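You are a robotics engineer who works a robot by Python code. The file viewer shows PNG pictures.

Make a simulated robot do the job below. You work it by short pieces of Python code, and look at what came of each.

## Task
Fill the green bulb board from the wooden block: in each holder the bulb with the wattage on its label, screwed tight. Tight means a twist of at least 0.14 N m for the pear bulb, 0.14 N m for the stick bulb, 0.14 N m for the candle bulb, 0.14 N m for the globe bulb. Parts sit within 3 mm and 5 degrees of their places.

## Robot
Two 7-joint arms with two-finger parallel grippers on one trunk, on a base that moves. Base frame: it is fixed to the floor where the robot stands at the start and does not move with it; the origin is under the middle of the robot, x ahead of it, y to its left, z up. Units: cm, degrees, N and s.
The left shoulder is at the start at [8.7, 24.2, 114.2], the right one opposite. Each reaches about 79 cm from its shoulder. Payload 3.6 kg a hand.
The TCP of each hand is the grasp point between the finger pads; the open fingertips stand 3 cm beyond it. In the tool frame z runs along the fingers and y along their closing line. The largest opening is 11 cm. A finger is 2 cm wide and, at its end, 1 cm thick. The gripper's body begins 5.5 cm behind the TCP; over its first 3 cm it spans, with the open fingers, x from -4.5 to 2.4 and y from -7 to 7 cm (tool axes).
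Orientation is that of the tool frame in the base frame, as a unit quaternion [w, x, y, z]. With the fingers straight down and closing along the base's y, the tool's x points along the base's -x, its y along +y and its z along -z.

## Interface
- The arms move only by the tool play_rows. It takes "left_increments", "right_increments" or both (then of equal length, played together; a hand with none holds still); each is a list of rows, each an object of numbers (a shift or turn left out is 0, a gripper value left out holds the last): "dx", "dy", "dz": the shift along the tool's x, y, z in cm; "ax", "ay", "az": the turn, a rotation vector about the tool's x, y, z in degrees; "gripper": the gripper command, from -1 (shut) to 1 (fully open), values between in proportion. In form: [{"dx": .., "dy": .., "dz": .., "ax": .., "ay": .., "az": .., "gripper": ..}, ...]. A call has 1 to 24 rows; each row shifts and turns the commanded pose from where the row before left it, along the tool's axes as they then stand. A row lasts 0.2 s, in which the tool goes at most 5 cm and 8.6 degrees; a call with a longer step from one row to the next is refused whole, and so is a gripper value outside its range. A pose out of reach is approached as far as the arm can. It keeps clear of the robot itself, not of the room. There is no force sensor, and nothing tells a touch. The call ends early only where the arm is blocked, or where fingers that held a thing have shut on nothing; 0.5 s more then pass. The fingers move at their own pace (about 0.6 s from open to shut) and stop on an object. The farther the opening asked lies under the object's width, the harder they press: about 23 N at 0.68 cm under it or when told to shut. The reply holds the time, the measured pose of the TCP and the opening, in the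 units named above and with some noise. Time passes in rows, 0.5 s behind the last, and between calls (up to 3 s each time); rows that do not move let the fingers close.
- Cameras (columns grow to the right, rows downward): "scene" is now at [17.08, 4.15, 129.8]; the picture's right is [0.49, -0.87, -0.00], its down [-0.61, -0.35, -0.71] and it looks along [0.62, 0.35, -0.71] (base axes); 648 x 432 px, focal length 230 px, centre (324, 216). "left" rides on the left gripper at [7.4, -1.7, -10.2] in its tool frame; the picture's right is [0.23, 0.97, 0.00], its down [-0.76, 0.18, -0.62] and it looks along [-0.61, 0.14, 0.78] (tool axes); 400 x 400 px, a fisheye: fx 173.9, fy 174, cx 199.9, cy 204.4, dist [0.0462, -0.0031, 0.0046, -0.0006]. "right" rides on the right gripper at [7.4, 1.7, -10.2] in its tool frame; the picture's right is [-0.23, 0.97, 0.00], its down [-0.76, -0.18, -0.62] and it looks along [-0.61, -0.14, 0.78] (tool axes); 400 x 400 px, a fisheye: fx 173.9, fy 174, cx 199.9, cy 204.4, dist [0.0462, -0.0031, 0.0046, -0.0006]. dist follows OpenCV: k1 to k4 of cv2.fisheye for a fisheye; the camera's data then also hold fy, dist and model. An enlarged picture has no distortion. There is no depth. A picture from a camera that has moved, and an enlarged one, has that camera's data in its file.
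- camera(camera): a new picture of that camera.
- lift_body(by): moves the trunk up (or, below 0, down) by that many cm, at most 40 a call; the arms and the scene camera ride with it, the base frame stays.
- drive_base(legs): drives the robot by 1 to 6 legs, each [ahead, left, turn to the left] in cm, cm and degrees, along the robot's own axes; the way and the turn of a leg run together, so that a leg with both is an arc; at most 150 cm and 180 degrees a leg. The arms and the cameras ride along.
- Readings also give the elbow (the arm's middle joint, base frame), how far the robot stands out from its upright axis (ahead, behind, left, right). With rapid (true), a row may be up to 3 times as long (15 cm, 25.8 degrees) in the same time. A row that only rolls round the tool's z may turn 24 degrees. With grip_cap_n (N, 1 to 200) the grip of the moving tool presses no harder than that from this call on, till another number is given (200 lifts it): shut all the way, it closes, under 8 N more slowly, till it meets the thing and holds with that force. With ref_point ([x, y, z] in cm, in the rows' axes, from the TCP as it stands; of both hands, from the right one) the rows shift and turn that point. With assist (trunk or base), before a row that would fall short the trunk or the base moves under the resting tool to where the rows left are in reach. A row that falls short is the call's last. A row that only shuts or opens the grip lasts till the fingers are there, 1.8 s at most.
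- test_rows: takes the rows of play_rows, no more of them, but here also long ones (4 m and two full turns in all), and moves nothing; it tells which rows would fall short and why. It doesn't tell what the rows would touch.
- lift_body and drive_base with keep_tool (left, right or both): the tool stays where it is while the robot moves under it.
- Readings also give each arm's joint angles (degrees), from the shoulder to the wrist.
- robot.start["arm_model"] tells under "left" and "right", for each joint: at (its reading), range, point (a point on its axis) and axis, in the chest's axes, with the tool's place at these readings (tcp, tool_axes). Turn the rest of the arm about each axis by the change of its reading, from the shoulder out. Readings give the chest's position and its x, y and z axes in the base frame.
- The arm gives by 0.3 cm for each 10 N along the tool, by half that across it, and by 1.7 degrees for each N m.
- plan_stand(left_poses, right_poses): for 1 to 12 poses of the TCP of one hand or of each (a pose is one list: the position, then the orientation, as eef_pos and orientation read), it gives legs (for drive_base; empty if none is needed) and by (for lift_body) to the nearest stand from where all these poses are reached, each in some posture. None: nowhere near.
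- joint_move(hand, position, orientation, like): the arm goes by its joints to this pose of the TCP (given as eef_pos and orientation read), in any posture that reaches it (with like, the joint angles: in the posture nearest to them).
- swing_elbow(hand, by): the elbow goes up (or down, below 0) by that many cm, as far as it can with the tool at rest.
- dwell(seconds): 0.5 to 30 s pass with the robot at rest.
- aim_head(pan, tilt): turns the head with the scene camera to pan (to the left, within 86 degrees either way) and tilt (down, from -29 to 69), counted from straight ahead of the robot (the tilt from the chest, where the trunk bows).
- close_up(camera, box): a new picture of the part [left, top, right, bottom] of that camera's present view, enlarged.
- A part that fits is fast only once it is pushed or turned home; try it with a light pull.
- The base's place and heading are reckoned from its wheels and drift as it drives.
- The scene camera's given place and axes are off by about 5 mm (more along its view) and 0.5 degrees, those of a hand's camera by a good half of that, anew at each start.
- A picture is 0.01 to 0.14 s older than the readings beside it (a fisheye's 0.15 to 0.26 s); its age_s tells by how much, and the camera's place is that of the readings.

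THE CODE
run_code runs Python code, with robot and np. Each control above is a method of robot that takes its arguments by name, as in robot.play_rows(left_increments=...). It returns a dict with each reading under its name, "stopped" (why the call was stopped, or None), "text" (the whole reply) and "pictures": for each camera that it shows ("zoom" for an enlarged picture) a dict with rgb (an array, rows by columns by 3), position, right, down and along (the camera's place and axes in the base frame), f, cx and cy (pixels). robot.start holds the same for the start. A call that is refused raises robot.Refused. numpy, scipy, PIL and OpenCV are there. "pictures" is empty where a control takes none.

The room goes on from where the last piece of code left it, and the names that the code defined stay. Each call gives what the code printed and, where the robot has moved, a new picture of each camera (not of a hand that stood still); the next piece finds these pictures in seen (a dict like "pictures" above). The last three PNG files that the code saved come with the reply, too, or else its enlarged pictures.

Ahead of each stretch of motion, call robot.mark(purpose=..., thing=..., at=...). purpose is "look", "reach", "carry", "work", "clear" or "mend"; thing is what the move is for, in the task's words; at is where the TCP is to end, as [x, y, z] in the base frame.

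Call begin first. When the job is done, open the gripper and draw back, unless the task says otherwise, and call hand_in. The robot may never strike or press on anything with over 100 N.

Request:
begin()

```text
The code runs in /workdir/runs/start0.
time: 0.0
left_eef_pos: [35.18, 32.99, 107.77]
left_orientation: [0.0, 0.0, 1.0, 0.0]
left_grip_width: 11.02
left_joint angles: [109.8, 77.3, -71.6, 130.3, 163.9, -140.1, 110.8]
left_elbow: [18.07, 54.22, 116.67]
right_eef_pos: [41.07, -3.53, 116.04]
right_orientation: [-0.001, -0.001, 1.0, 0.0]
right_grip_width: 11.0
right_joint angles: [135.7, 18.5, -92.3, 98.4, -94.1, 115.0, -137.8]
right_elbow: [33.86, -31.21, 131.55]
trunk travel left (down, up): [-25.8, 50.5]
robot x, y, heading: [-0.02, 0.22, -0.2]
stands out: [46.9, 27.8, 60.8, 36.8]
chest position: [6.82, -0.06, 114.47]
chest axes: [[0.9822, 0.0, -0.1879], [0.0, 1.0, -0.0002], [0.1879, 0.0001, 0.9822]]
head pan, tilt: [29.4, 44.8]
at 0 s; pictures: scene, right, left
```

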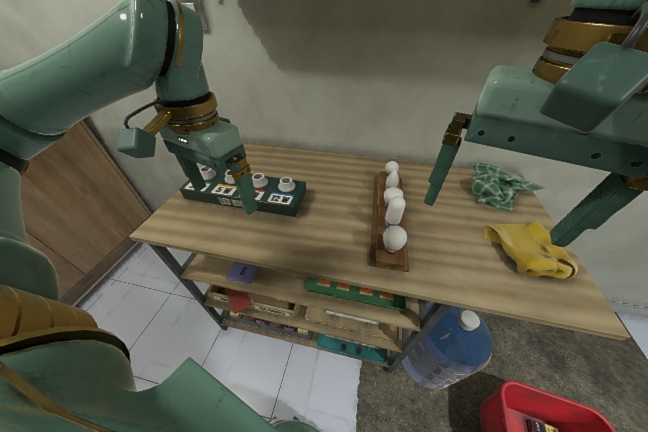

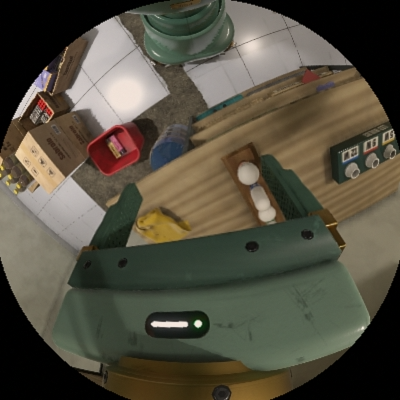

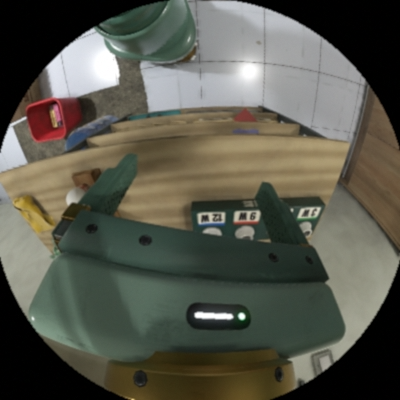

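```python
print(robot.start.keys())
print(robot.start['arm_model'])
for k,v in robot.start['pictures'].items():
    print(k,{a:b for a,b in v.items() if a!='rgb'})
r=robot.close_up(camera='scene',box=[170,140,320,240])
z1=r['pictures']['zoom']
print({a:b for a,b in z1.items() if a!='rgb'}, z1['rgb'].shape)
r=robot.close_up(camera='scene',box=[330,150,450,280])
z2=r['pictures']['zoom']
```

```text
dict_keys(['stopped', 'text', 'time', 'left_eef_pos', 'left_orientation', 'left_grip_width', 'left_joint angles', 'left_elbow', 'right_eef_pos', 'right_orientation', 'right_grip_width', 'right_joint angles', 'right_elbow', 'trunk travel left (down, up)', 'robot x, y, heading', 'stands out', 'chest position', 'chest axes', 'head pan, tilt', 'pictures', 'arm_model'])
{'left': {'at': [109.76, 77.27, -71.62, 130.28, 163.86, -140.11, 110.79], 'range': [[-66.0, 170.0], [-23.0, 147.0], [-147.0, 147.0], [2.0, 144.0], [-164.0, 164.0], [-164.0, 164.0], [-172.0, 172.0]], 'point': [[1.94, 17.35, 0.02], [1.94, 24.15, 0.02], [3.88, 33.28, 0.72], [10.63, 53.98, 4.13], [16.67, 48.47, 9.29], [25.47, 32.99, 17.46], [26.5, 32.99, 12.06]], 'axis': [[0.0, -1.0, -0.0001], [-0.3385, -0.0002, 0.941], [-0.2073, -0.9754, -0.0747], [0.6107, -0.0693, -0.7888], [-0.449, 0.7902, -0.417], [-0.8895, 0.3064, 0.3389], [-0.1881, -0.0001, 0.9822]], 'slides': [False, False, False, False, False, False, False], 'tcp': [29.04, 32.99, -1.2], 'tool_axes': [[-0.9822, -0.0012, -0.1881], [-0.0012, 1.0, -0.0002], [0.1881, 0.0001, -0.9822]]}, 'right': {'at': [135.7, 18.46, -92.33, 98.38, -94.09, 115.03, -137.78], 'range': [[-66.0, 170.0], [-23.0, 147.0], [-147.0, 147.0], [2.0, 144.0], [-164.0, 164.0], [-164.0, 164.0], [-172.0, 172.0]], 'point': [[1.94, -17.39, 0.02], [1.94, -24.19, 0.01], [8.14, -27.15, 6.37], [23.32, -31.31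, 21.78], [26.73, -22.75, 24.72], [29.69, -3.49, 26.63], [30.72, -3.49, 21.23]], 'axis': [[0.0, -1.0, -0.0001], [0.7161, 0.0001, -0.698], [0.6621, -0.3168, 0.6792], [-0.7065, 0.0385, 0.7067], [0.1509, 0.9838, 0.0973], [-0.4781, 0.6411, -0.6004], [0.1875, 0.0002, -0.9823]], 'slides': [False, False, False, False, False, False, False], 'tcp': [33.25, -3.48, 7.96], 'tool_axes': [[-0.9823, -0.0005, -0.1875], [-0.0005, 1.0, 0.0001], [0.1875, 0.0002, -0.9823]]}}
scene {'position': array([ 17.08,   4.15, 129.8 ]), 'right': array([ 4.912e-01, -8.711e-01, -1.000e-04]), 'down': array([-0.6145, -0.3464, -0.7088]), 'along': array([ 0.6173,  0.3482, -0.7054]), 'f': 229.7, 'cx': 324.0, 'cy': 216.0, 'age_s': 0.039}
right {'position': array([ 33.74,  -1.65, 126.23]), 'right': array([2.269e-01, 9.740e-01, 6.000e-04]), 'down': array([ 0.7626, -0.1781,  0.6219]), 'along': array([ 0.6059, -0.1407, -0.783 ]), 'f': 173.9, 'cx': 199.9, 'cy': 204.4, 'fy': 174.0, 'dist': array([ 0.0462, -0.0031,  0.0046, -0.0006]), 'model': 'fisheye', 'age_s': 0.178}
left {'position': array([ 27.8 ,  31.32, 118.01]), 'right': array([-2.277e-01,  9.738e-01, -6.000e-04]), 'down': array([0.7619, 0.1785, 0.6226]), 'along': array([ 0.6064,  0.1414, -0.7825]), 'f': 173.9, 'cx': 199.9, 'cy': 204.4, 'fy': 174.0, 'dist': array([ 0.0462, -0.0031,  0.0046, -0.0006]), 'model': 'fisheye', 'age_s': 0.214}
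{'position': array([ 17.08,   4.15, 129.8 ]), 'right': array([ 4.912e-01, -8.711e-01, -1.000e-04]), 'down': array([-0.6145, -0.3464, -0.7088]), 'along': array([ 0.6173,  0.3482, -0.7054]), 'f': 992.3, 'cx': 665.3, 'cy': 328.3, 'age_s': 0.039} (432, 648, 3)
at 0 s; pictures: 002_zoom.png, 003_zoom.png
```

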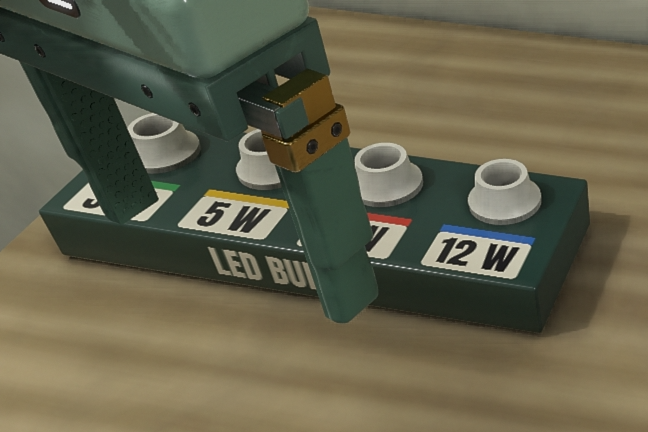

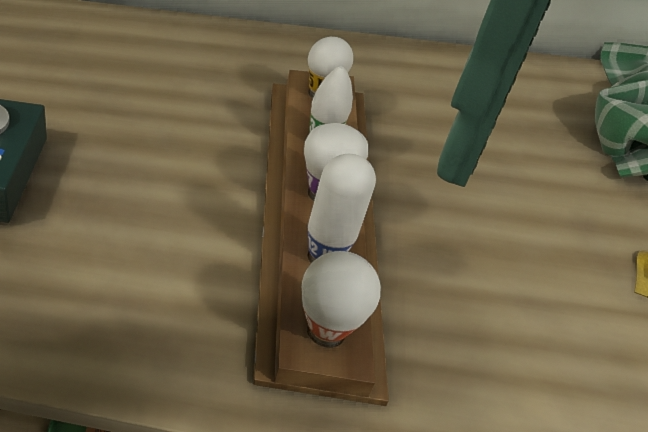

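```python
from PIL import Image
import cv2
def zoom(cam,box):
    return robot.close_up(camera=cam,box=[int(b) for b in box])['pictures']['zoom']
zs={}
zs['a']=zoom('scene',[365,205,425,275])
zs['b']=zoom('scene',[365,155,425,215])
zs['c']=zoom('right',[210,135,300,235])
for k in zs: print(k,zs[k]['rgb'].shape,{a:b for a,b in zs[k].items() if a!='rgb'})
```

```text
a (432, 648, 3) {'position': array([ 17.08,   4.15, 129.8 ]), 'right': array([ 4.912e-01, -8.711e-01, -1.000e-04]), 'down': array([-0.6145, -0.3464, -0.7088]), 'along': array([ 0.6173,  0.3482, -0.7054]), 'f': 1417.6, 'cx': -114.2, 'cy': 67.9, 'age_s': 0.039}
b (432, 648, 3) {'position': array([ 17.08,   4.15, 129.8 ]), 'right': array([ 4.912e-01, -8.711e-01, -1.000e-04]), 'down': array([-0.6145, -0.3464, -0.7088]), 'along': array([ 0.6173,  0.3482, -0.7054]), 'f': 1653.9, 'cx': -187.2, 'cy': 439.2, 'age_s': 0.039}
c (400, 400, 3) {'position': array([ 33.74,  -1.65, 126.23]), 'right': array([2.269e-01, 9.740e-01, 6.000e-04]), 'down': array([ 0.7626, -0.1781,  0.6219]), 'along': array([ 0.6059, -0.1407, -0.783 ]), 'f': 604.1, 'cx': -20.8, 'cy': 281.2, 'age_s': 0.178}
at 0 s; pictures: 004_zoom.png, 005_zoom.png, 006_zoom.png
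```

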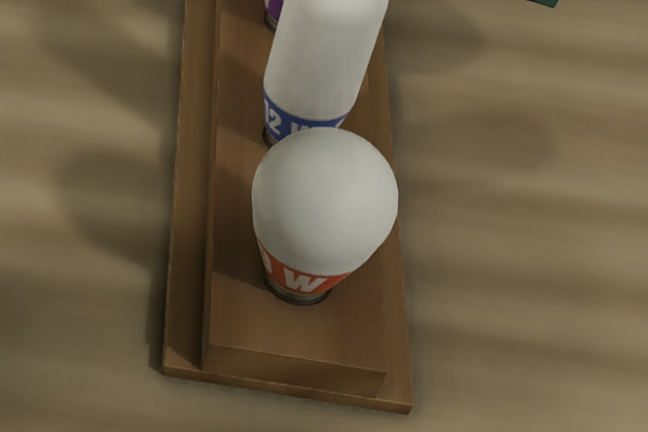

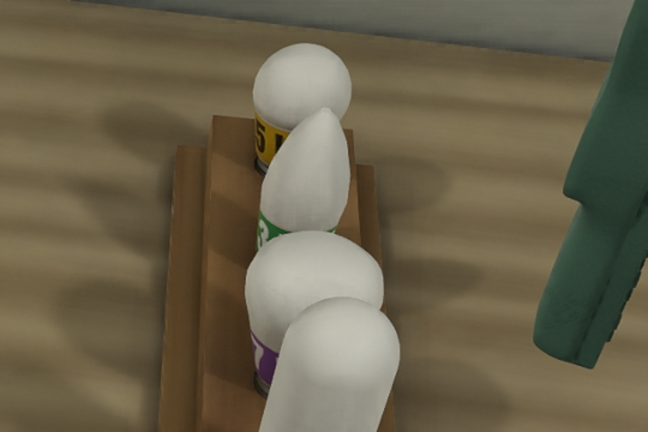

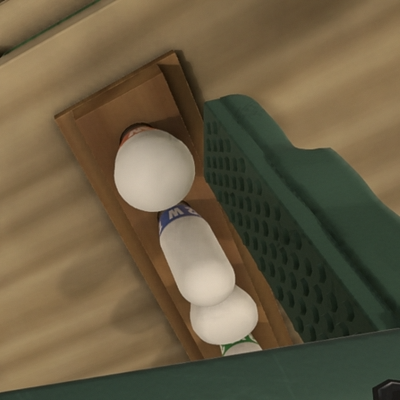

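```python
zs['d']=zoom('left',[180,175,330,255])
zs['e']=zoom('right',[320,110,400,195])
zs['f']=zoom('left',[50,160,120,225])
```

```text
at 0 s; pictures: 007_zoom.png, 008_zoom.png, 009_zoom.png
```

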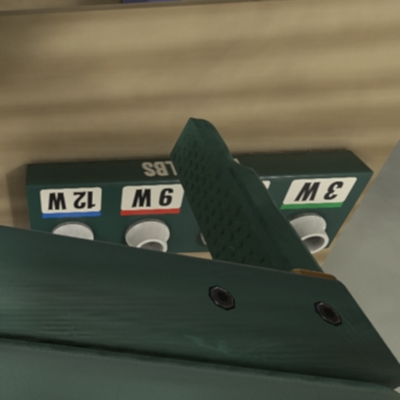

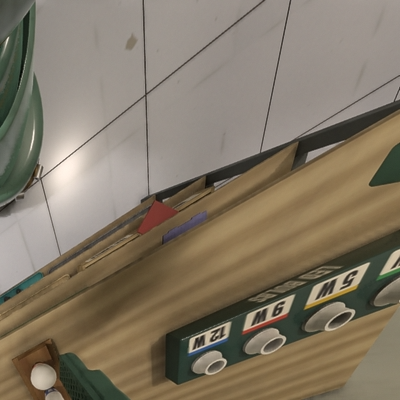

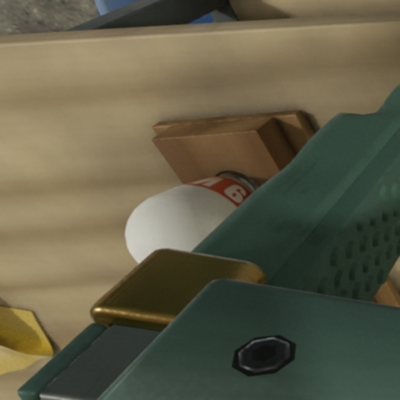

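```python
from scipy.spatial.transform import Rotation as Rot
def ray(p,u,v):
    if p.get('model')=='fisheye':
        K=np.array([[p['f'],0,p['cx']],[0,p['fy'],p['cy']],[0,0,1]])
        x,y=cv2.fisheye.undistortPoints(np.array([[[u,v]]],float),K,np.array(p['dist'],float))[0,0]
    else:
        x=(u-p['cx'])/p['f'];y=(v-p['cy'])/p['f']
    d=x*p['right']+y*p['down']+p['along']
    return np.array(p['position'],float),d/np.linalg.norm(d)
def proj(p,X):
    X=np.atleast_2d(np.array(X,float))-p['position']
    c=np.stack([X@p['right'],X@p['down'],X@p['along']],1)
    if p.get('model')=='fisheye':
        r=np.hypot(c[:,0],c[:,1]);th=np.arctan2(r,c[:,2]);k=p['dist']
        td=th*(1+k[0]*th**2+k[1]*th**4+k[2]*th**6+k[3]*th**8)
        return np.stack([p['cx']+p['f']*td*c[:,0]/r,p['cy']+p['fy']*td*c[:,1]/r],1)
    return np.stack([p['cx']+p['f']*c[:,0]/c[:,2],p['cy']+p['f']*c[:,1]/c[:,2]],1)
def tri(obs):
    A=np.zeros((3,3));b=np.zeros(3);rs=[]
    for p,u,v in obs:
        o,d=ray(p,u,v);M=np.eye(3)-np.outer(d,d);A+=M;b+=M@o;rs.append((o,M))
    X=np.linalg.solve(A,b)
    return X,[round(float(np.linalg.norm(M@(X-o))),2) for o,M in rs]
def onz(p,u,v,z):
    o,d=ray(p,u,v);return o+d*(z-o[2])/d[2]
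np.set_printoptions(precision=2,suppress=True,linewidth=150)
zs['g']=zoom('right',[325,135,385,190])
zs['h']=zoom('scene',[245,165,315,220])
zs['i']=zoom('scene',[178,155,248,210])
print('block base near-left', tri([(zs['a'],165,373),(zs['c'],178,51),(zs['f'],304,112)]))
print('block base near-right', tri([(zs['a'],411,407),(zs['c'],55,117),(zs['f'],153,126)]))
print('block top near-left', tri([(zs['a'],210,345),(zs['c'],162,67),(zs['f'],258,130)]))
print('block top near-right', tri([(zs['a'],386,372),(zs['c'],74,116),(zs['f'],152,139)]))
print('board top near-right', tri([(z1,536,289),(zs['d'],25,186),(zs['e'],180,339)]))
print('board bottom near-right', tri([(z1,541,331),(zs['d'],28,164),(zs['e'],166,334)]))
print('board top near-left', tri([(z1,40,211),(zs['d'],372,173)]))
print('board top far-right', tri([(z1,587,181),(zs['e'],178,384)]))
print('12 top', tri([(z1,504,174),(zs['e'],214,367)]))
print('9 top', tri([(z1,381,157),(zs['e'],272,345),(zs['d'],152,246)]))
```

```text
block base near-left (array([51.31,  9.8 , 79.85]), [0.43, 0.25, 0.2])
block base near-right (array([54.21,  0.3 , 80.44]), [0.66, 0.51, 0.24])
block top near-left (array([51.48,  8.26, 82.46]), [0.49, 0.43, 0.3])
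block top near-right (array([53.65,  1.69, 82.54]), [0.64, 0.55, 0.28])
board top near-right (array([56.11, 35.71, 84.46]), [0.45, 0.39, 0.29])
board bottom near-right (array([56.41, 35.97, 80.02]), [0.44, 0.32, 0.26])
board top near-left (array([46.76, 76.31, 81.98]), [0.39, 0.39])
board top far-right (array([69.99, 41.14, 82.33]), [0.05, 0.05])
12 top (array([64.72, 45.05, 84.95]), [0.05, 0.05])
9 top (array([60.56, 52.69, 86.58]), [0.35, 0.18, 0.23])
at 0 s; pictures: 010_zoom.png, 011_zoom.png, 012_zoom.png
```

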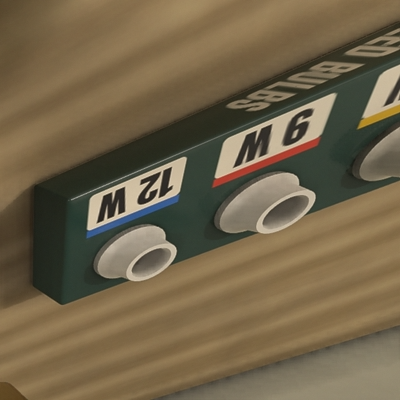

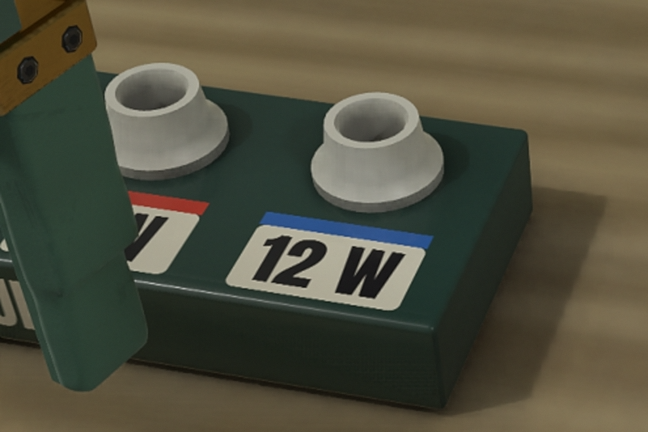

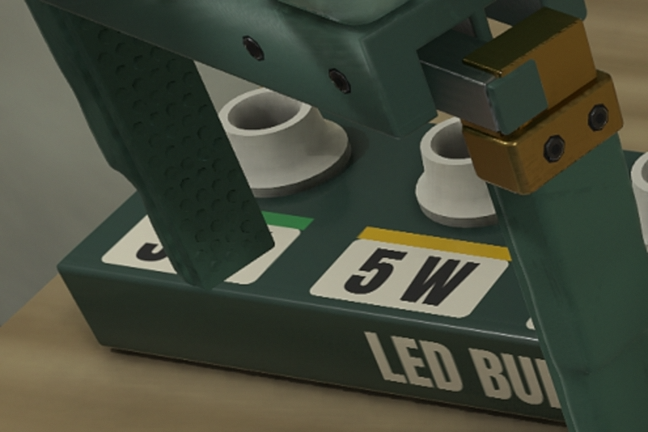

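```python
S0=robot.start['pictures']
print('pear', tri([(zs['a'],325,200),(zs['c'],154,171)]))
print('stick top sph', tri([(zs['b'],341,352),(zs['c'],206,277)]))
print('purple', tri([(zs['b'],315,285),(zs['c'],225,315)]))
print('12 top', tri([(zs['h'],370,121),(zs['g'],152,262)]))
print('9 top', tri([(zs['h'],152,89),(zs['g'],286,211),(zs['d'],152,246)]))
for n,(p,u,v) in {'12':(zs['h'],370,121),'9':(zs['h'],152,89),'3':(zs['i'],265,110)}.items():
    print(n,onz(p,u,v,87))
print('block top corners',[onz(zs['a'],210,345,82.5),onz(zs['a'],386,372,82.5),onz(zs['b'],213,116,82.5),onz(zs['b'],353,130,82.5)])
print('pear hole',onz(zs['a'],299,282,82.5),'stick hole',onz(zs['a'],295,135,82.5),'purple hole',onz(zs['b'],286,385,82.5),'globe hole',onz(zs['b'],282,166,82.5))
s=S0['scene']
for uv in [(131,236),(631,337),(557,172),(250,146)]:
    print(uv,onz(s,*uv,80))
for uv in [(223,329),(385,370),(60,305),(130,250)]:
    print(uv,onz(s,*uv,0))
print({k:v for k,v in robot.start.items() if k not in('pictures','arm_model','text')})
for k in ['scene','left','right']:
    im=Image.fromarray(S0[k]['rgb']); im.resize((im.width*2,im.height*2),Image.LANCZOS).save(f'{k}0.png')
```

```text
pear (array([58.56,  6.63, 84.68]), [0.24, 0.24])
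stick top sph (array([66.96,  9.45, 88.31]), [0.22, 0.22])
purple (array([75.24, 12.22, 84.5 ]), [0.18, 0.18])
12 top (array([64.54, 45.26, 85.04]), [0.03, 0.03])
9 top (array([60.37, 52.55, 86.78]), [0.33, 0.15, 0.21])
12 [62.43 43.43 87.  ]
9 [59.85 52.45 87.  ]
3 [54.47 70.49 87.  ]
block top corners [array([51.24,  8.7 , 82.5 ]), array([53.42,  2.3 , 82.5 ]), array([88.52, 21.26, 82.5 ]), array([90.77, 14.75, 82.5 ])]
pear hole [55.95  6.59 82.5 ] stick hole [63.81  9.29 82.5 ] purple hole [71.02 11.8  82.5 ] globe hole [86.07 16.88 82.5 ]
(131, 236) [26.89 72.32 80.  ]
(631, 337) [ 60.93 -41.94  80.  ]
(557, 172) [124.88 -36.85  80.  ]
(250, 146) [82.85 78.89 80.  ]
(223, 329) [29.27 73.21  0.  ]
(385, 370) [53.99 -8.53  0.  ]
(60, 305) [ -7.47 165.11   0.  ]
(130, 250) [ 34.94 169.58   0.  ]
{'stopped': None, 'time': 0.0, 'left_eef_pos': [35.18, 32.99, 107.77], 'left_orientation': [0.0, 0.0, 1.0, 0.0], 'left_grip_width': 11.02, 'left_joint angles': [109.8, 77.3, -71.6, 130.3, 163.9, -140.1, 110.8], 'left_elbow': [18.07, 54.22, 116.67], 'right_eef_pos': [41.07, -3.53, 116.04], 'right_orientation': [-0.001, -0.001, 1.0, 0.0], 'right_grip_width': 11.0, 'right_joint angles': [135.7, 18.5, -92.3, 98.4, -94.1, 115.0, -137.8], 'right_elbow': [33.86, -31.21, 131.55], 'trunk travel left (down, up)': [-25.8, 50.5], 'robot x, y, heading': [-0.02, 0.22, -0.2], 'stands out': [46.9, 27.8, 60.8, 36.8], 'chest position': [6.82, -0.06, 114.47], 'chest axes': [[0.9822, 0.0, -0.1879], [0.0, 1.0, -0.0002], [0.1879, 0.0001, 0.9822]], 'head pan, tilt': [29.4, 44.8]}
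at 0 s; pictures: scene0.png, left0.png, right0.png
```

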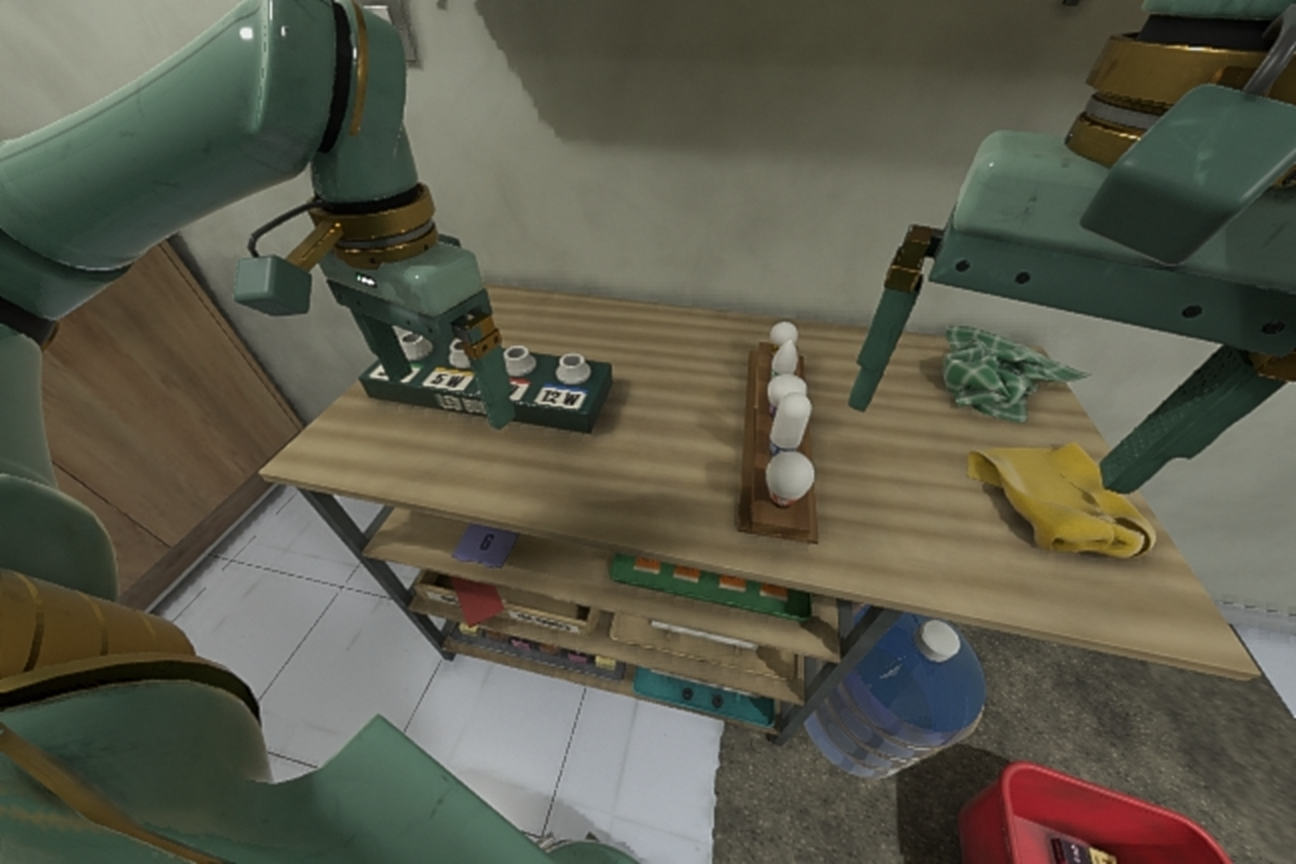

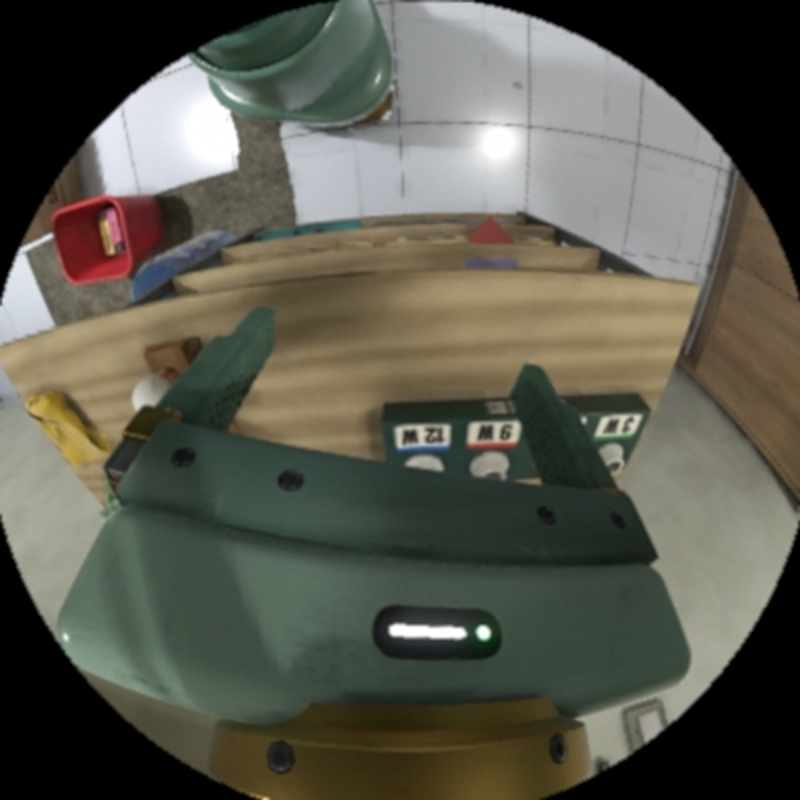

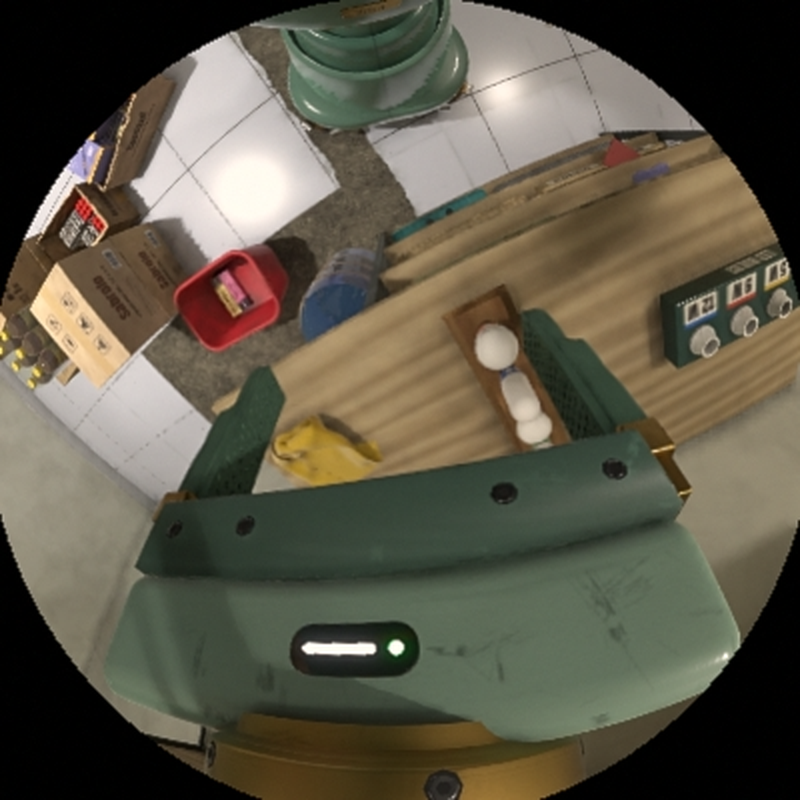

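```python
def Rdown(yaw):
    return Rot.from_euler('z',yaw,degrees=True)*Rot.from_quat([0,1,0,0])
def q_of(R):
    x,y,z,w=R.as_quat();return [float(w),float(x),float(y),float(z)]
def R_of(q): return Rot.from_quat([q[1],q[2],q[3],q[0]])
P=[[56,6.6,90],[86,17,88],[86,17,102],[62.4,43.4,94],[54.5,70.5,91],[54.5,70.5,102],[56,6.6,104]]
print(robot.plan_stand(left_poses=[p+q_of(Rdown(17)) for p in P]))
print(robot.plan_stand(right_poses=[p+q_of(Rdown(17)) for p in P]))
for uv in [(105,48),(120,57),(150,61),(175,60),(193,52),(195,30)]:
    print('L',uv,onz(S0['left'],*uv,5),onz(S0['left'],*uv,25))
for uv in [(144,42),(150,58),(168,64),(200,59),(225,51),(234,32)]:
    print('R',uv,onz(S0['right'],*uv,5),onz(S0['right'],*uv,25))
print(tri([(S0['scene'],131,236),(S0['left'],349.5,143)]))
print(tri([(S0['scene'],631,337),(S0['right'],106,204)]))
```

```text
{'stopped': None, 'text': 'legs: [[15.0, 15.0, 0.0], [0.0, 0.0, -30.0]]\nby: -10.0', 'legs': [[15.0, 15.0, 0.0], [0.0, 0.0, -30.0]], 'by': -10.0, 'pictures': {}}
{'stopped': None, 'text': 'legs: [[15.0, 15.0, 0.0], [0.0, 0.0, 90.0]]\nby: 0.0', 'legs': [[15.0, 15.0, 0.0], [0.0, 0.0, 90.0]], 'by': 0.0, 'pictures': {}}
L (105, 48) [ 11.67 -30.99   5.  ] [ 14.52 -19.96  25.  ]
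L (120, 57) [ 17.26 -19.97   5.  ] [ 19.13 -10.9   25.  ]
L (150, 61) [18.42 -0.69  5.  ] [20.08  4.97 25.  ]
L (175, 60) [15.82 13.82  5.  ] [17.94 16.92 25.  ]
L (193, 52) [ 9.14 22.89  5.  ] [12.44 24.38 25.  ]
L (195, 30) [-4.27 20.97  5.  ] [ 1.41 22.8  25.  ]
R (144, 42) [ -4.1  -27.97   5.  ] [  2.15 -23.63  25.  ]
R (150, 58) [  7.54 -27.27   5.  ] [ 11.87 -23.05  25.  ]
R (168, 64) [ 15.07 -17.49   5.  ] [ 18.15 -14.88  25.  ]
R (200, 59) [17.15  2.36  5.  ] [19.89  1.69 25.  ]
R (225, 51) [15.02 18.47  5.  ] [18.11 15.15 25.  ]
R (234, 32) [ 3.5 26.5  5. ] [ 8.49 21.86 25.  ]
(array([27.17, 74.79, 78.29]), [0.1, 0.1])
(array([ 60.95, -42.49,  80.39]), [0.67, 0.67])
at 0 s; pictures: scene
```

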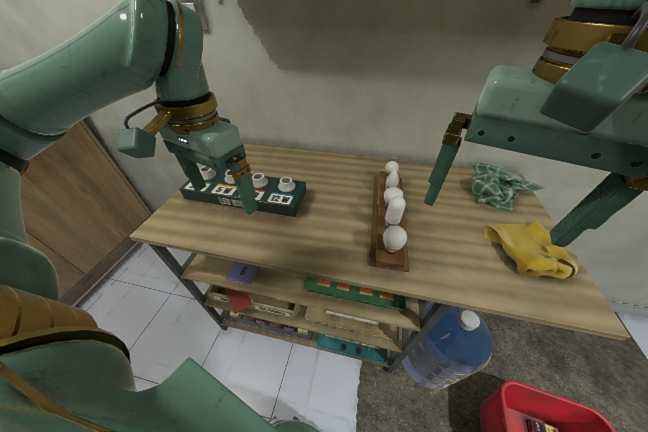

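```python
from scipy.optimize import least_squares
AM=robot.start['arm_model']
def fk(q,hand='left'):
    m=AM[hand];R=np.eye(3);t=np.zeros(3);pts=[]
    for i in range(7):
        p=np.array(m['point'][i]);a=np.array(m['axis'][i])
        pts.append(R@p+t)
        Ri=Rot.from_rotvec(a/np.linalg.norm(a)*np.radians(q[i]-m['at'][i])).as_matrix()
        t=R@(p-Ri@p)+t;R=R@Ri
    return R@np.array(m['tcp'])+t,R@np.array(m['tool_axes']).T,np.array(pts)
C0=np.array(robot.start['chest axes']).T;c0=np.array(robot.start['chest position'])
p,R,pts=fk(AM['left']['at']);print(C0@p+c0,C0@R,(C0@pts.T).T+c0)
def chest(x,y,h):
    Rz=Rot.from_euler('z',h,degrees=True).as_matrix()
    return Rz@c0+np.array([x,y,0]),Rz@C0
rng=np.array(AM['left']['range'])
def ik(pos,Rt,ch,q0,w=0.01):
    c,C=ch;pl=C.T@(np.array(pos)-c);Rl=C.T@Rt.as_matrix()
    mid=rng.mean(1);half=(rng[:,1]-rng[:,0])/2
    lo=rng[:,0].copy();hi=rng[:,1].copy();lo[6]=-720;hi[6]=720
    def f(q):
        p,R,_=fk(q)
        return np.r_[p-pl,Rot.from_matrix(R@Rl.T).as_rotvec()*30,w*10*(((q-mid)/half)**3)[:6]]
    s=least_squares(f,np.clip(q0,lo+.1,hi-.1),bounds=(lo,hi))
    return s.x,np.linalg.norm(s.fun[:6]),C@fk(s.x)[2][3]+c
for st in [(13,3,-28),(12,8,-30),(12,8,-40)]:
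    print(st,'u',st[0]*.958+st[1]*.285)
    for q0 in [np.array(AM['left']['at']),np.array([100,60,-70,90,-20,110,0.])]:
        for pp in P:
            q,e,el=ik(pp,Rdown(17),chest(*st),q0)
            print('  ',pp,q.round(0),round(e,2),el.round(0))
        print()
```

```text
[ 35.12  32.93 107.83] [[-1. -0.  0.]
 [-0.  1.  0.]
 [-0. -0. -1.]] [[  8.73  17.29 114.12]
 [  8.73  24.09 114.12]
 [ 10.77  33.22 114.44]
 [ 18.04  53.92 116.52]
 [ 24.94  48.41 120.45]
 [ 35.12  32.93 126.83]
 [ 35.11  32.93 121.33]]
(13, 3, -28) u 13.309
   [56, 6.6, 90] [  89.   62.  -89.  136.  113. -106.  153.] 0.0 [ 59.  35. 111.]
   [86, 17, 88] [  80.   52.  -66.   62.  111. -110.   87.] 0.0 [ 61.  31. 108.]
   [86, 17, 102] [ 105.   54.  -82.   62.  131. -125.   97.] 0.0 [ 61.  31. 116.]
   [62.4, 43.4, 94] [ 72. 120. -78. 112. 124. -87.  63.] 0.0 [ 35.  51. 121.]
   [54.5, 70.5, 91] [ 109.  122.  -98.   58.  120. -105.   15.] 0.0 [ 33.  51. 112.]
   [54.5, 70.5, 102] [  93.  121.  -76.   57.  132. -122.   23.] 0.0 [ 33.  51. 117.]
   [56, 6.6, 104] [ 122.   61.  -94.  134.  146. -114.  156.] 0.0 [ 59.  35. 120.]

   [56, 6.6, 90] [  99.   62. -100.  136. -129.   99.  -91.] 0.0 [ 60.  35. 113.]
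   [86, 17, 88] [  97.   54.  -98.   62. -115.   95. -156.] 0.0 [ 61.  31. 112.]
   [86, 17, 102] [ 117.   53. -105.   62. -118.  114. -165.] 0.0 [ 61.  31. 119.]
   [62.4, 43.4, 94] [  54.  123.  -69.  112.  -95.   74. -165.] 0.0 [ 37.  49. 125.]
   [54.5, 70.5, 91] [  -2.  113.  -96.   58.    4.   67. -259.] 0.0 [ 48.  46. 123.]
   [54.5, 70.5, 102] [  46.  125.  -88.   57.  -65.   88. -236.] 0.0 [ 37.  48. 127.]
   [56, 6.6, 104] [ 120.   61.  -92.  134. -111.  116. -100.] 0.0 [ 59.  35. 120.]

(12, 8, -30) u 13.775999999999998
   [56, 6.6, 90] [  92.   55.  -91.  130.  114. -105.  156.] 0.0 [ 61.  35. 111.]
   [86, 17, 88] [  81.   48.  -65.   58.  110. -111.   90.] 0.0 [ 61.  32. 107.]
   [86, 17, 102] [ 104.   49.  -81.   58.  130. -126.   99.] 0.0 [ 62.  32. 116.]
   [62.4, 43.4, 94] [ 69. 119. -74. 118. 123. -86.  72.] 0.0 [ 37.  54. 121.]
   [54.5, 70.5, 91] [ 99. 128. -98.  74. 123. -97.  22.] 0.0 [ 30.  56. 114.]
   [54.5, 70.5, 102] [  90.  129.  -78.   73.  135. -118.   31.] 0.0 [ 30.  56. 118.]
   [56, 6.6, 104] [ 121.   54.  -95.  128.  144. -112.  158.] 0.0 [ 60.  35. 121.]

   [56, 6.6, 90] [ 102.   54. -102.  130. -126.   97.  -86.] 0.0 [ 61.  35. 114.]
   [86, 17, 88] [  97.   49.  -99.   58. -114.   94. -153.] 0.0 [ 62.  32. 112.]
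   [86, 17, 102] [ 116.   49. -105.   58. -117.  113. -162.] 0.0 [ 62.  32. 119.]
   [62.4, 43.4, 94] [  54.  122.  -67.  118.  -98.   75. -156.] 0.0 [ 38.  53. 125.]
   [54.5, 70.5, 91] [  -2.  120.  -94.   74.    7.   57. -255.] 0.0 [ 48.  48. 127.]
   [54.5, 70.5, 102] [  56.  132.  -85.   73.  -78.   87. -223.] 0.0 [ 33.  53. 128.]
   [56, 6.6, 104] [ 121.   54.  -94.  128. -110.  113.  -96.] 0.0 [ 60.  35. 121.]

(12, 8, -40) u 13.775999999999998
   [56, 6.6, 90] [  84.   71.  -83.  139.  113. -106.  158.] 0.0 [ 62.  35. 111.]
   [86, 17, 88] [  73.   67.  -62.   70.  113. -107.   91.] 0.0 [ 62.  34. 109.]
   [86, 17, 102] [ 105.   69.  -83.   70.  132. -126.  103.] 0.0 [ 63.  33. 116.]
   [62.4, 43.4, 94] [ 78. 134. -87. 118. 123. -84.  64.] 0.0 [ 36.  51. 122.]
   [54.5, 70.5, 91] [ 105.  139.  -96.   65.  121. -104.   16.] 0.0 [ 32.  52. 112.]
   [54.5, 70.5, 102] [  98.  138.  -77.   64.  131. -126.   27.] 0.0 [ 33.  52. 116.]
   [56, 6.6, 104] [ 122.   70.  -93.  137.  148. -119.  165.] 0.0 [ 62.  35. 119.]

   [56, 6.6, 90] [  94.   71.  -94.  139. -132.  102.  -86.] 0.0 [ 62.  35. 112.]
   [86, 17, 88] [  93.   69.  -93.   70. -118.   95. -151.] 0.0 [ 63.  33. 112.]
   [86, 17, 102] [ 118.   69. -102.   70. -126.  118. -162.] 0.0 [ 63.  34. 118.]
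   [62.4, 43.4, 94] [  63.  135.  -83.  118.  -94.   70. -163.] 0.0 [ 38.  49. 127.]
   [54.5, 70.5, 91] [ -24.  105. -114.   65.   41.   81. -284.] 0.0 [ 56.  43. 119.]
   [54.5, 70.5, 102] [  22.  127. -122.   64.   -5.   77. -261.] 0.0 [ 47.  44. 130.]
   [56, 6.6, 104] [ 119.   70.  -89.  137. -114.  121.  -97.] 0.0 [ 62.  35. 118.]
at 0 s; pictures: none, as the robot has not moved
```

```python
def look(cam,X,h,full=None):
    if full is None: full=robot.camera(camera=cam)['pictures'][cam]
    X=np.array(X,float);uv=proj(full,X)[0];d=np.linalg.norm(X-full['position'])
    H,W=full['rgb'].shape[:2]
    s=max(full['f']*h/d,H/12.);s=min(s,H/2);sx=s*W/H
    u=np.clip(uv[0],sx,W-sx);v=np.clip(uv[1],s,H-s)
    return zoom(cam,[round(u-sx),round(v-s),round(u+sx),round(v+s)])
def sheet(ps,name,cols=3,size=None):
    ims=[p['rgb'] if isinstance(p,dict) else p for p in ps]
    h=max(i.shape[0] for i in ims);w=max(i.shape[1] for i in ims)
    rows=(len(ims)+cols-1)//cols
    o=np.zeros((rows*h,cols*w,3),np.uint8)
    for k,i in enumerate(ims): o[k//cols*h:k//cols*h+i.shape[0],k%cols*w:k%cols*w+i.shape[1]]=i
    Image.fromarray(o).save(name)
zs['j']=zoom('left',[186,180,266,260])
zs['k']=zoom('left',[265,180,335,250])
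zs['l']=zoom('right',[218,138,288,208])
robot.mark(purpose='reach',thing='globe bulb (5 W)',at=[58.6,20.6,107.8])
r=robot.drive_base(legs=[[9.8,10.6,-28]])
print(r['text'])
robot.mark(purpose='look',thing='green bulb board and wooden block',at=r['left_eef_pos'])
r=robot.aim_head(pan=58,tilt=42)
print(r['text'])
```

```text
time: 2.1
left_eef_pos: [58.35, 20.91, 107.84]
left_orientation: [-0.001, 0.238, 0.971, 0.0]
left_grip_width: 11.02
left_joint angles: [109.7, 77.2, -71.6, 130.3, 163.9, -140.1, 110.8]
left_elbow: [52.72, 47.68, 116.56]
right_eef_pos: [46.62, -14.1, 115.97]
right_orientation: [-0.002, 0.241, 0.971, 0.0]
right_grip_width: 11.0
right_joint angles: [135.7, 18.5, -92.3, 98.4, -94.1, 115.0, -137.8]
right_elbow: [27.5, -35.31, 131.68]
trunk travel left (down, up): [-25.8, 50.5]
robot x, y, heading: [11.79, 8.34, -27.7]
stands out: [47.0, 30.7, 60.9, 36.8]
chest position: [18.02, 4.88, 114.48]
chest axes: [[0.8695, -0.4566, -0.1883], [0.4649, 0.8854, -0.0004], [0.1669, -0.0872, 0.9821]]
head pan, tilt: [29.4, 44.8]
time: 3.5
left_eef_pos: [58.28, 20.89, 107.85]
left_orientation: [0.0, 0.238, 0.971, 0.0]
left_grip_width: 11.02
left_joint angles: [109.7, 77.2, -71.6, 130.3, 163.9, -140.1, 110.8]
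left_elbow: [52.72, 47.68, 116.56]
right_eef_pos: [46.68, -14.08, 116.01]
right_orientation: [-0.002, 0.24, 0.971, 0.0]
right_grip_width: 11.0
right_joint angles: [135.7, 18.5, -92.3, 98.4, -94.1, 115.0, -137.8]
right_elbow: [27.18, -35.59, 131.51]
trunk travel left (down, up): [-25.8, 50.5]
robot x, y, heading: [11.76, 8.34, -27.7]
stands out: [46.9, 30.6, 60.8, 36.9]
chest position: [17.87, 4.83, 114.32]
chest axes: [[0.8698, -0.4563, -0.1879], [0.4645, 0.8856, -0.0002], [0.1665, -0.0872, 0.9822]]
head pan, tilt: [58.0, 42.1]
at 3 s; pictures: scene, right, left, 016_zoom.png, 017_zoom.png, 018_zoom.png
```

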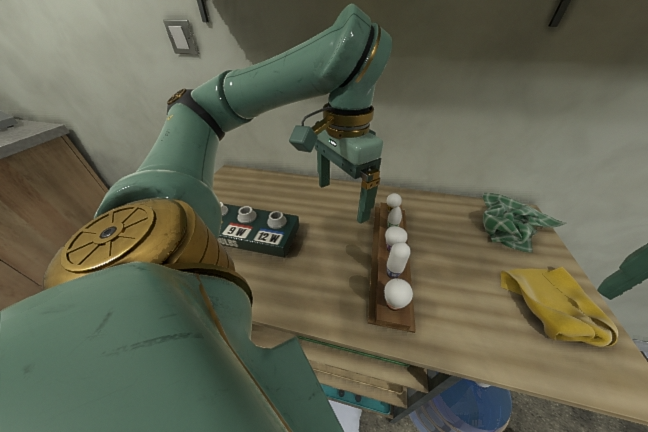

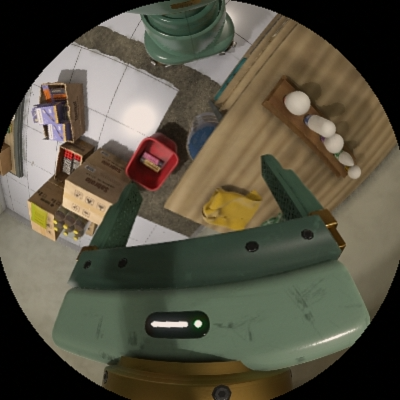

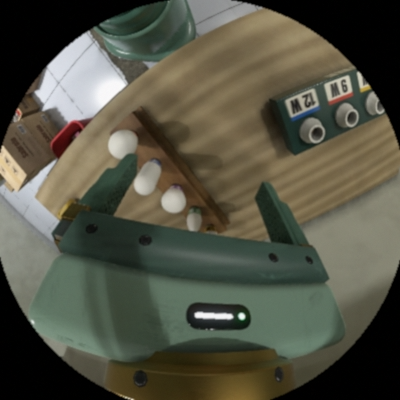

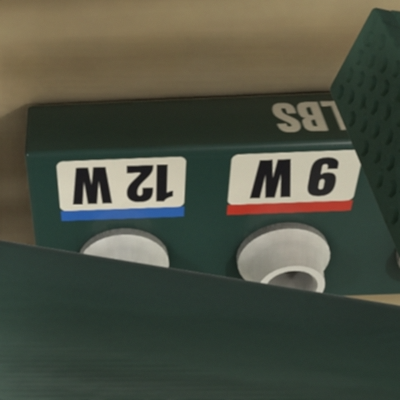

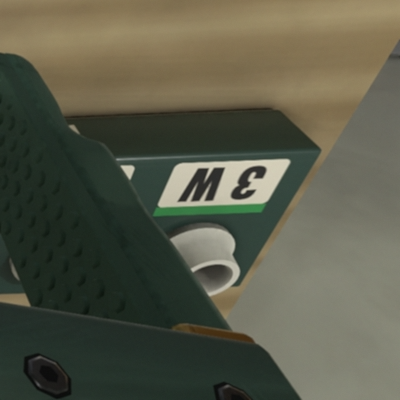

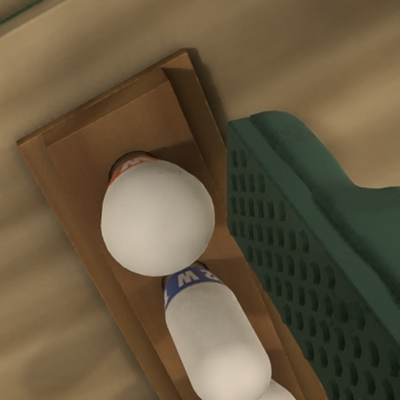

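```python
V1={}
V1['Lblk1']=zoom('left',[100,100,172,172])
V1['Lblk2']=zoom('left',[125,148,197,220])
V1['Lblk3']=zoom('left',[165,175,235,245])
V1['Lb1']=zoom('left',[260,82,336,158])
V1['Lb2']=zoom('left',[318,66,388,136])
V1['Rblk1']=zoom('right',[256,68,332,144])
V1['Rblk2']=zoom('right',[298,112,370,184])
V1['Sblk1']=zoom('scene',[345,262,453,338])
V1['Sblk2']=zoom('scene',[340,188,448,260])
V1['Sb1']=zoom('scene',[205,193,313,265])
rr=robot.camera(camera='left');print(rr['text']);
for k,p in V1.items(): print(k,p['rgb'].shape,p['position'],p['along'].round(4).tolist(),p['f'],p['cx'],p['cy'])
def up(p,s=2): return cv2.resize(p['rgb'] if isinstance(p,dict) else p,None,fx=s,fy=s,interpolation=cv2.INTER_CUBIC)
sheet([V1[k] for k in ['Lblk1','Lblk2','Lblk3','Lb1','Lb2']],'a.png')
sheet([V1[k] for k in ['Rblk1','Rblk2']],'b.png',2)
sheet([V1[k] for k in ['Sblk1','Sblk2','Sb1']],'c.png',2)
```

```text
taken
Lblk1 (400, 400, 3) [ 51.14  22.66 117.94] [0.6029, -0.1567, -0.7823] 709.8 513.8 534.4
Lblk2 (400, 400, 3) [ 51.14  22.66 117.94] [0.6029, -0.1567, -0.7823] 881.6 414.6 313.9
Lblk3 (400, 400, 3) [ 51.14  22.66 117.94] [0.6029, -0.1567, -0.7823] 965.8 199.2 167.1
Lb1 (400, 400, 3) [ 51.14  22.66 117.94] [0.6029, -0.1567, -0.7823] 497.8 -182.3 531.8
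Lb2 (400, 400, 3) [ 51.14  22.66 117.94] [0.6029, -0.1567, -0.7823] 240.3 -115.5 515.1
Rblk1 (400, 400, 3) [ 41.02  -9.14 126.17] [0.4701, -0.4073, -0.783] 471.8 -160.4 575.0
Rblk2 (400, 400, 3) [ 41.02  -9.14 126.17] [0.4701, -0.4073, -0.783] 429.4 -268.4 409.2
Sblk1 (432, 648, 3) [ 27.94   7.86 130.21] [0.64, 0.3751, -0.6706] 1305.7 -102.3 -261.5
Sblk2 (432, 648, 3) [ 27.94   7.86 130.21] [0.64, 0.3751, -0.6706] 1378.3 -96.0 168.0
Sb1 (432, 648, 3) [ 27.94   7.86 130.21] [0.64, 0.3751, -0.6706] 1378.3 714.0 138.0
at 3 s; pictures: a.png, b.png, c.png
```

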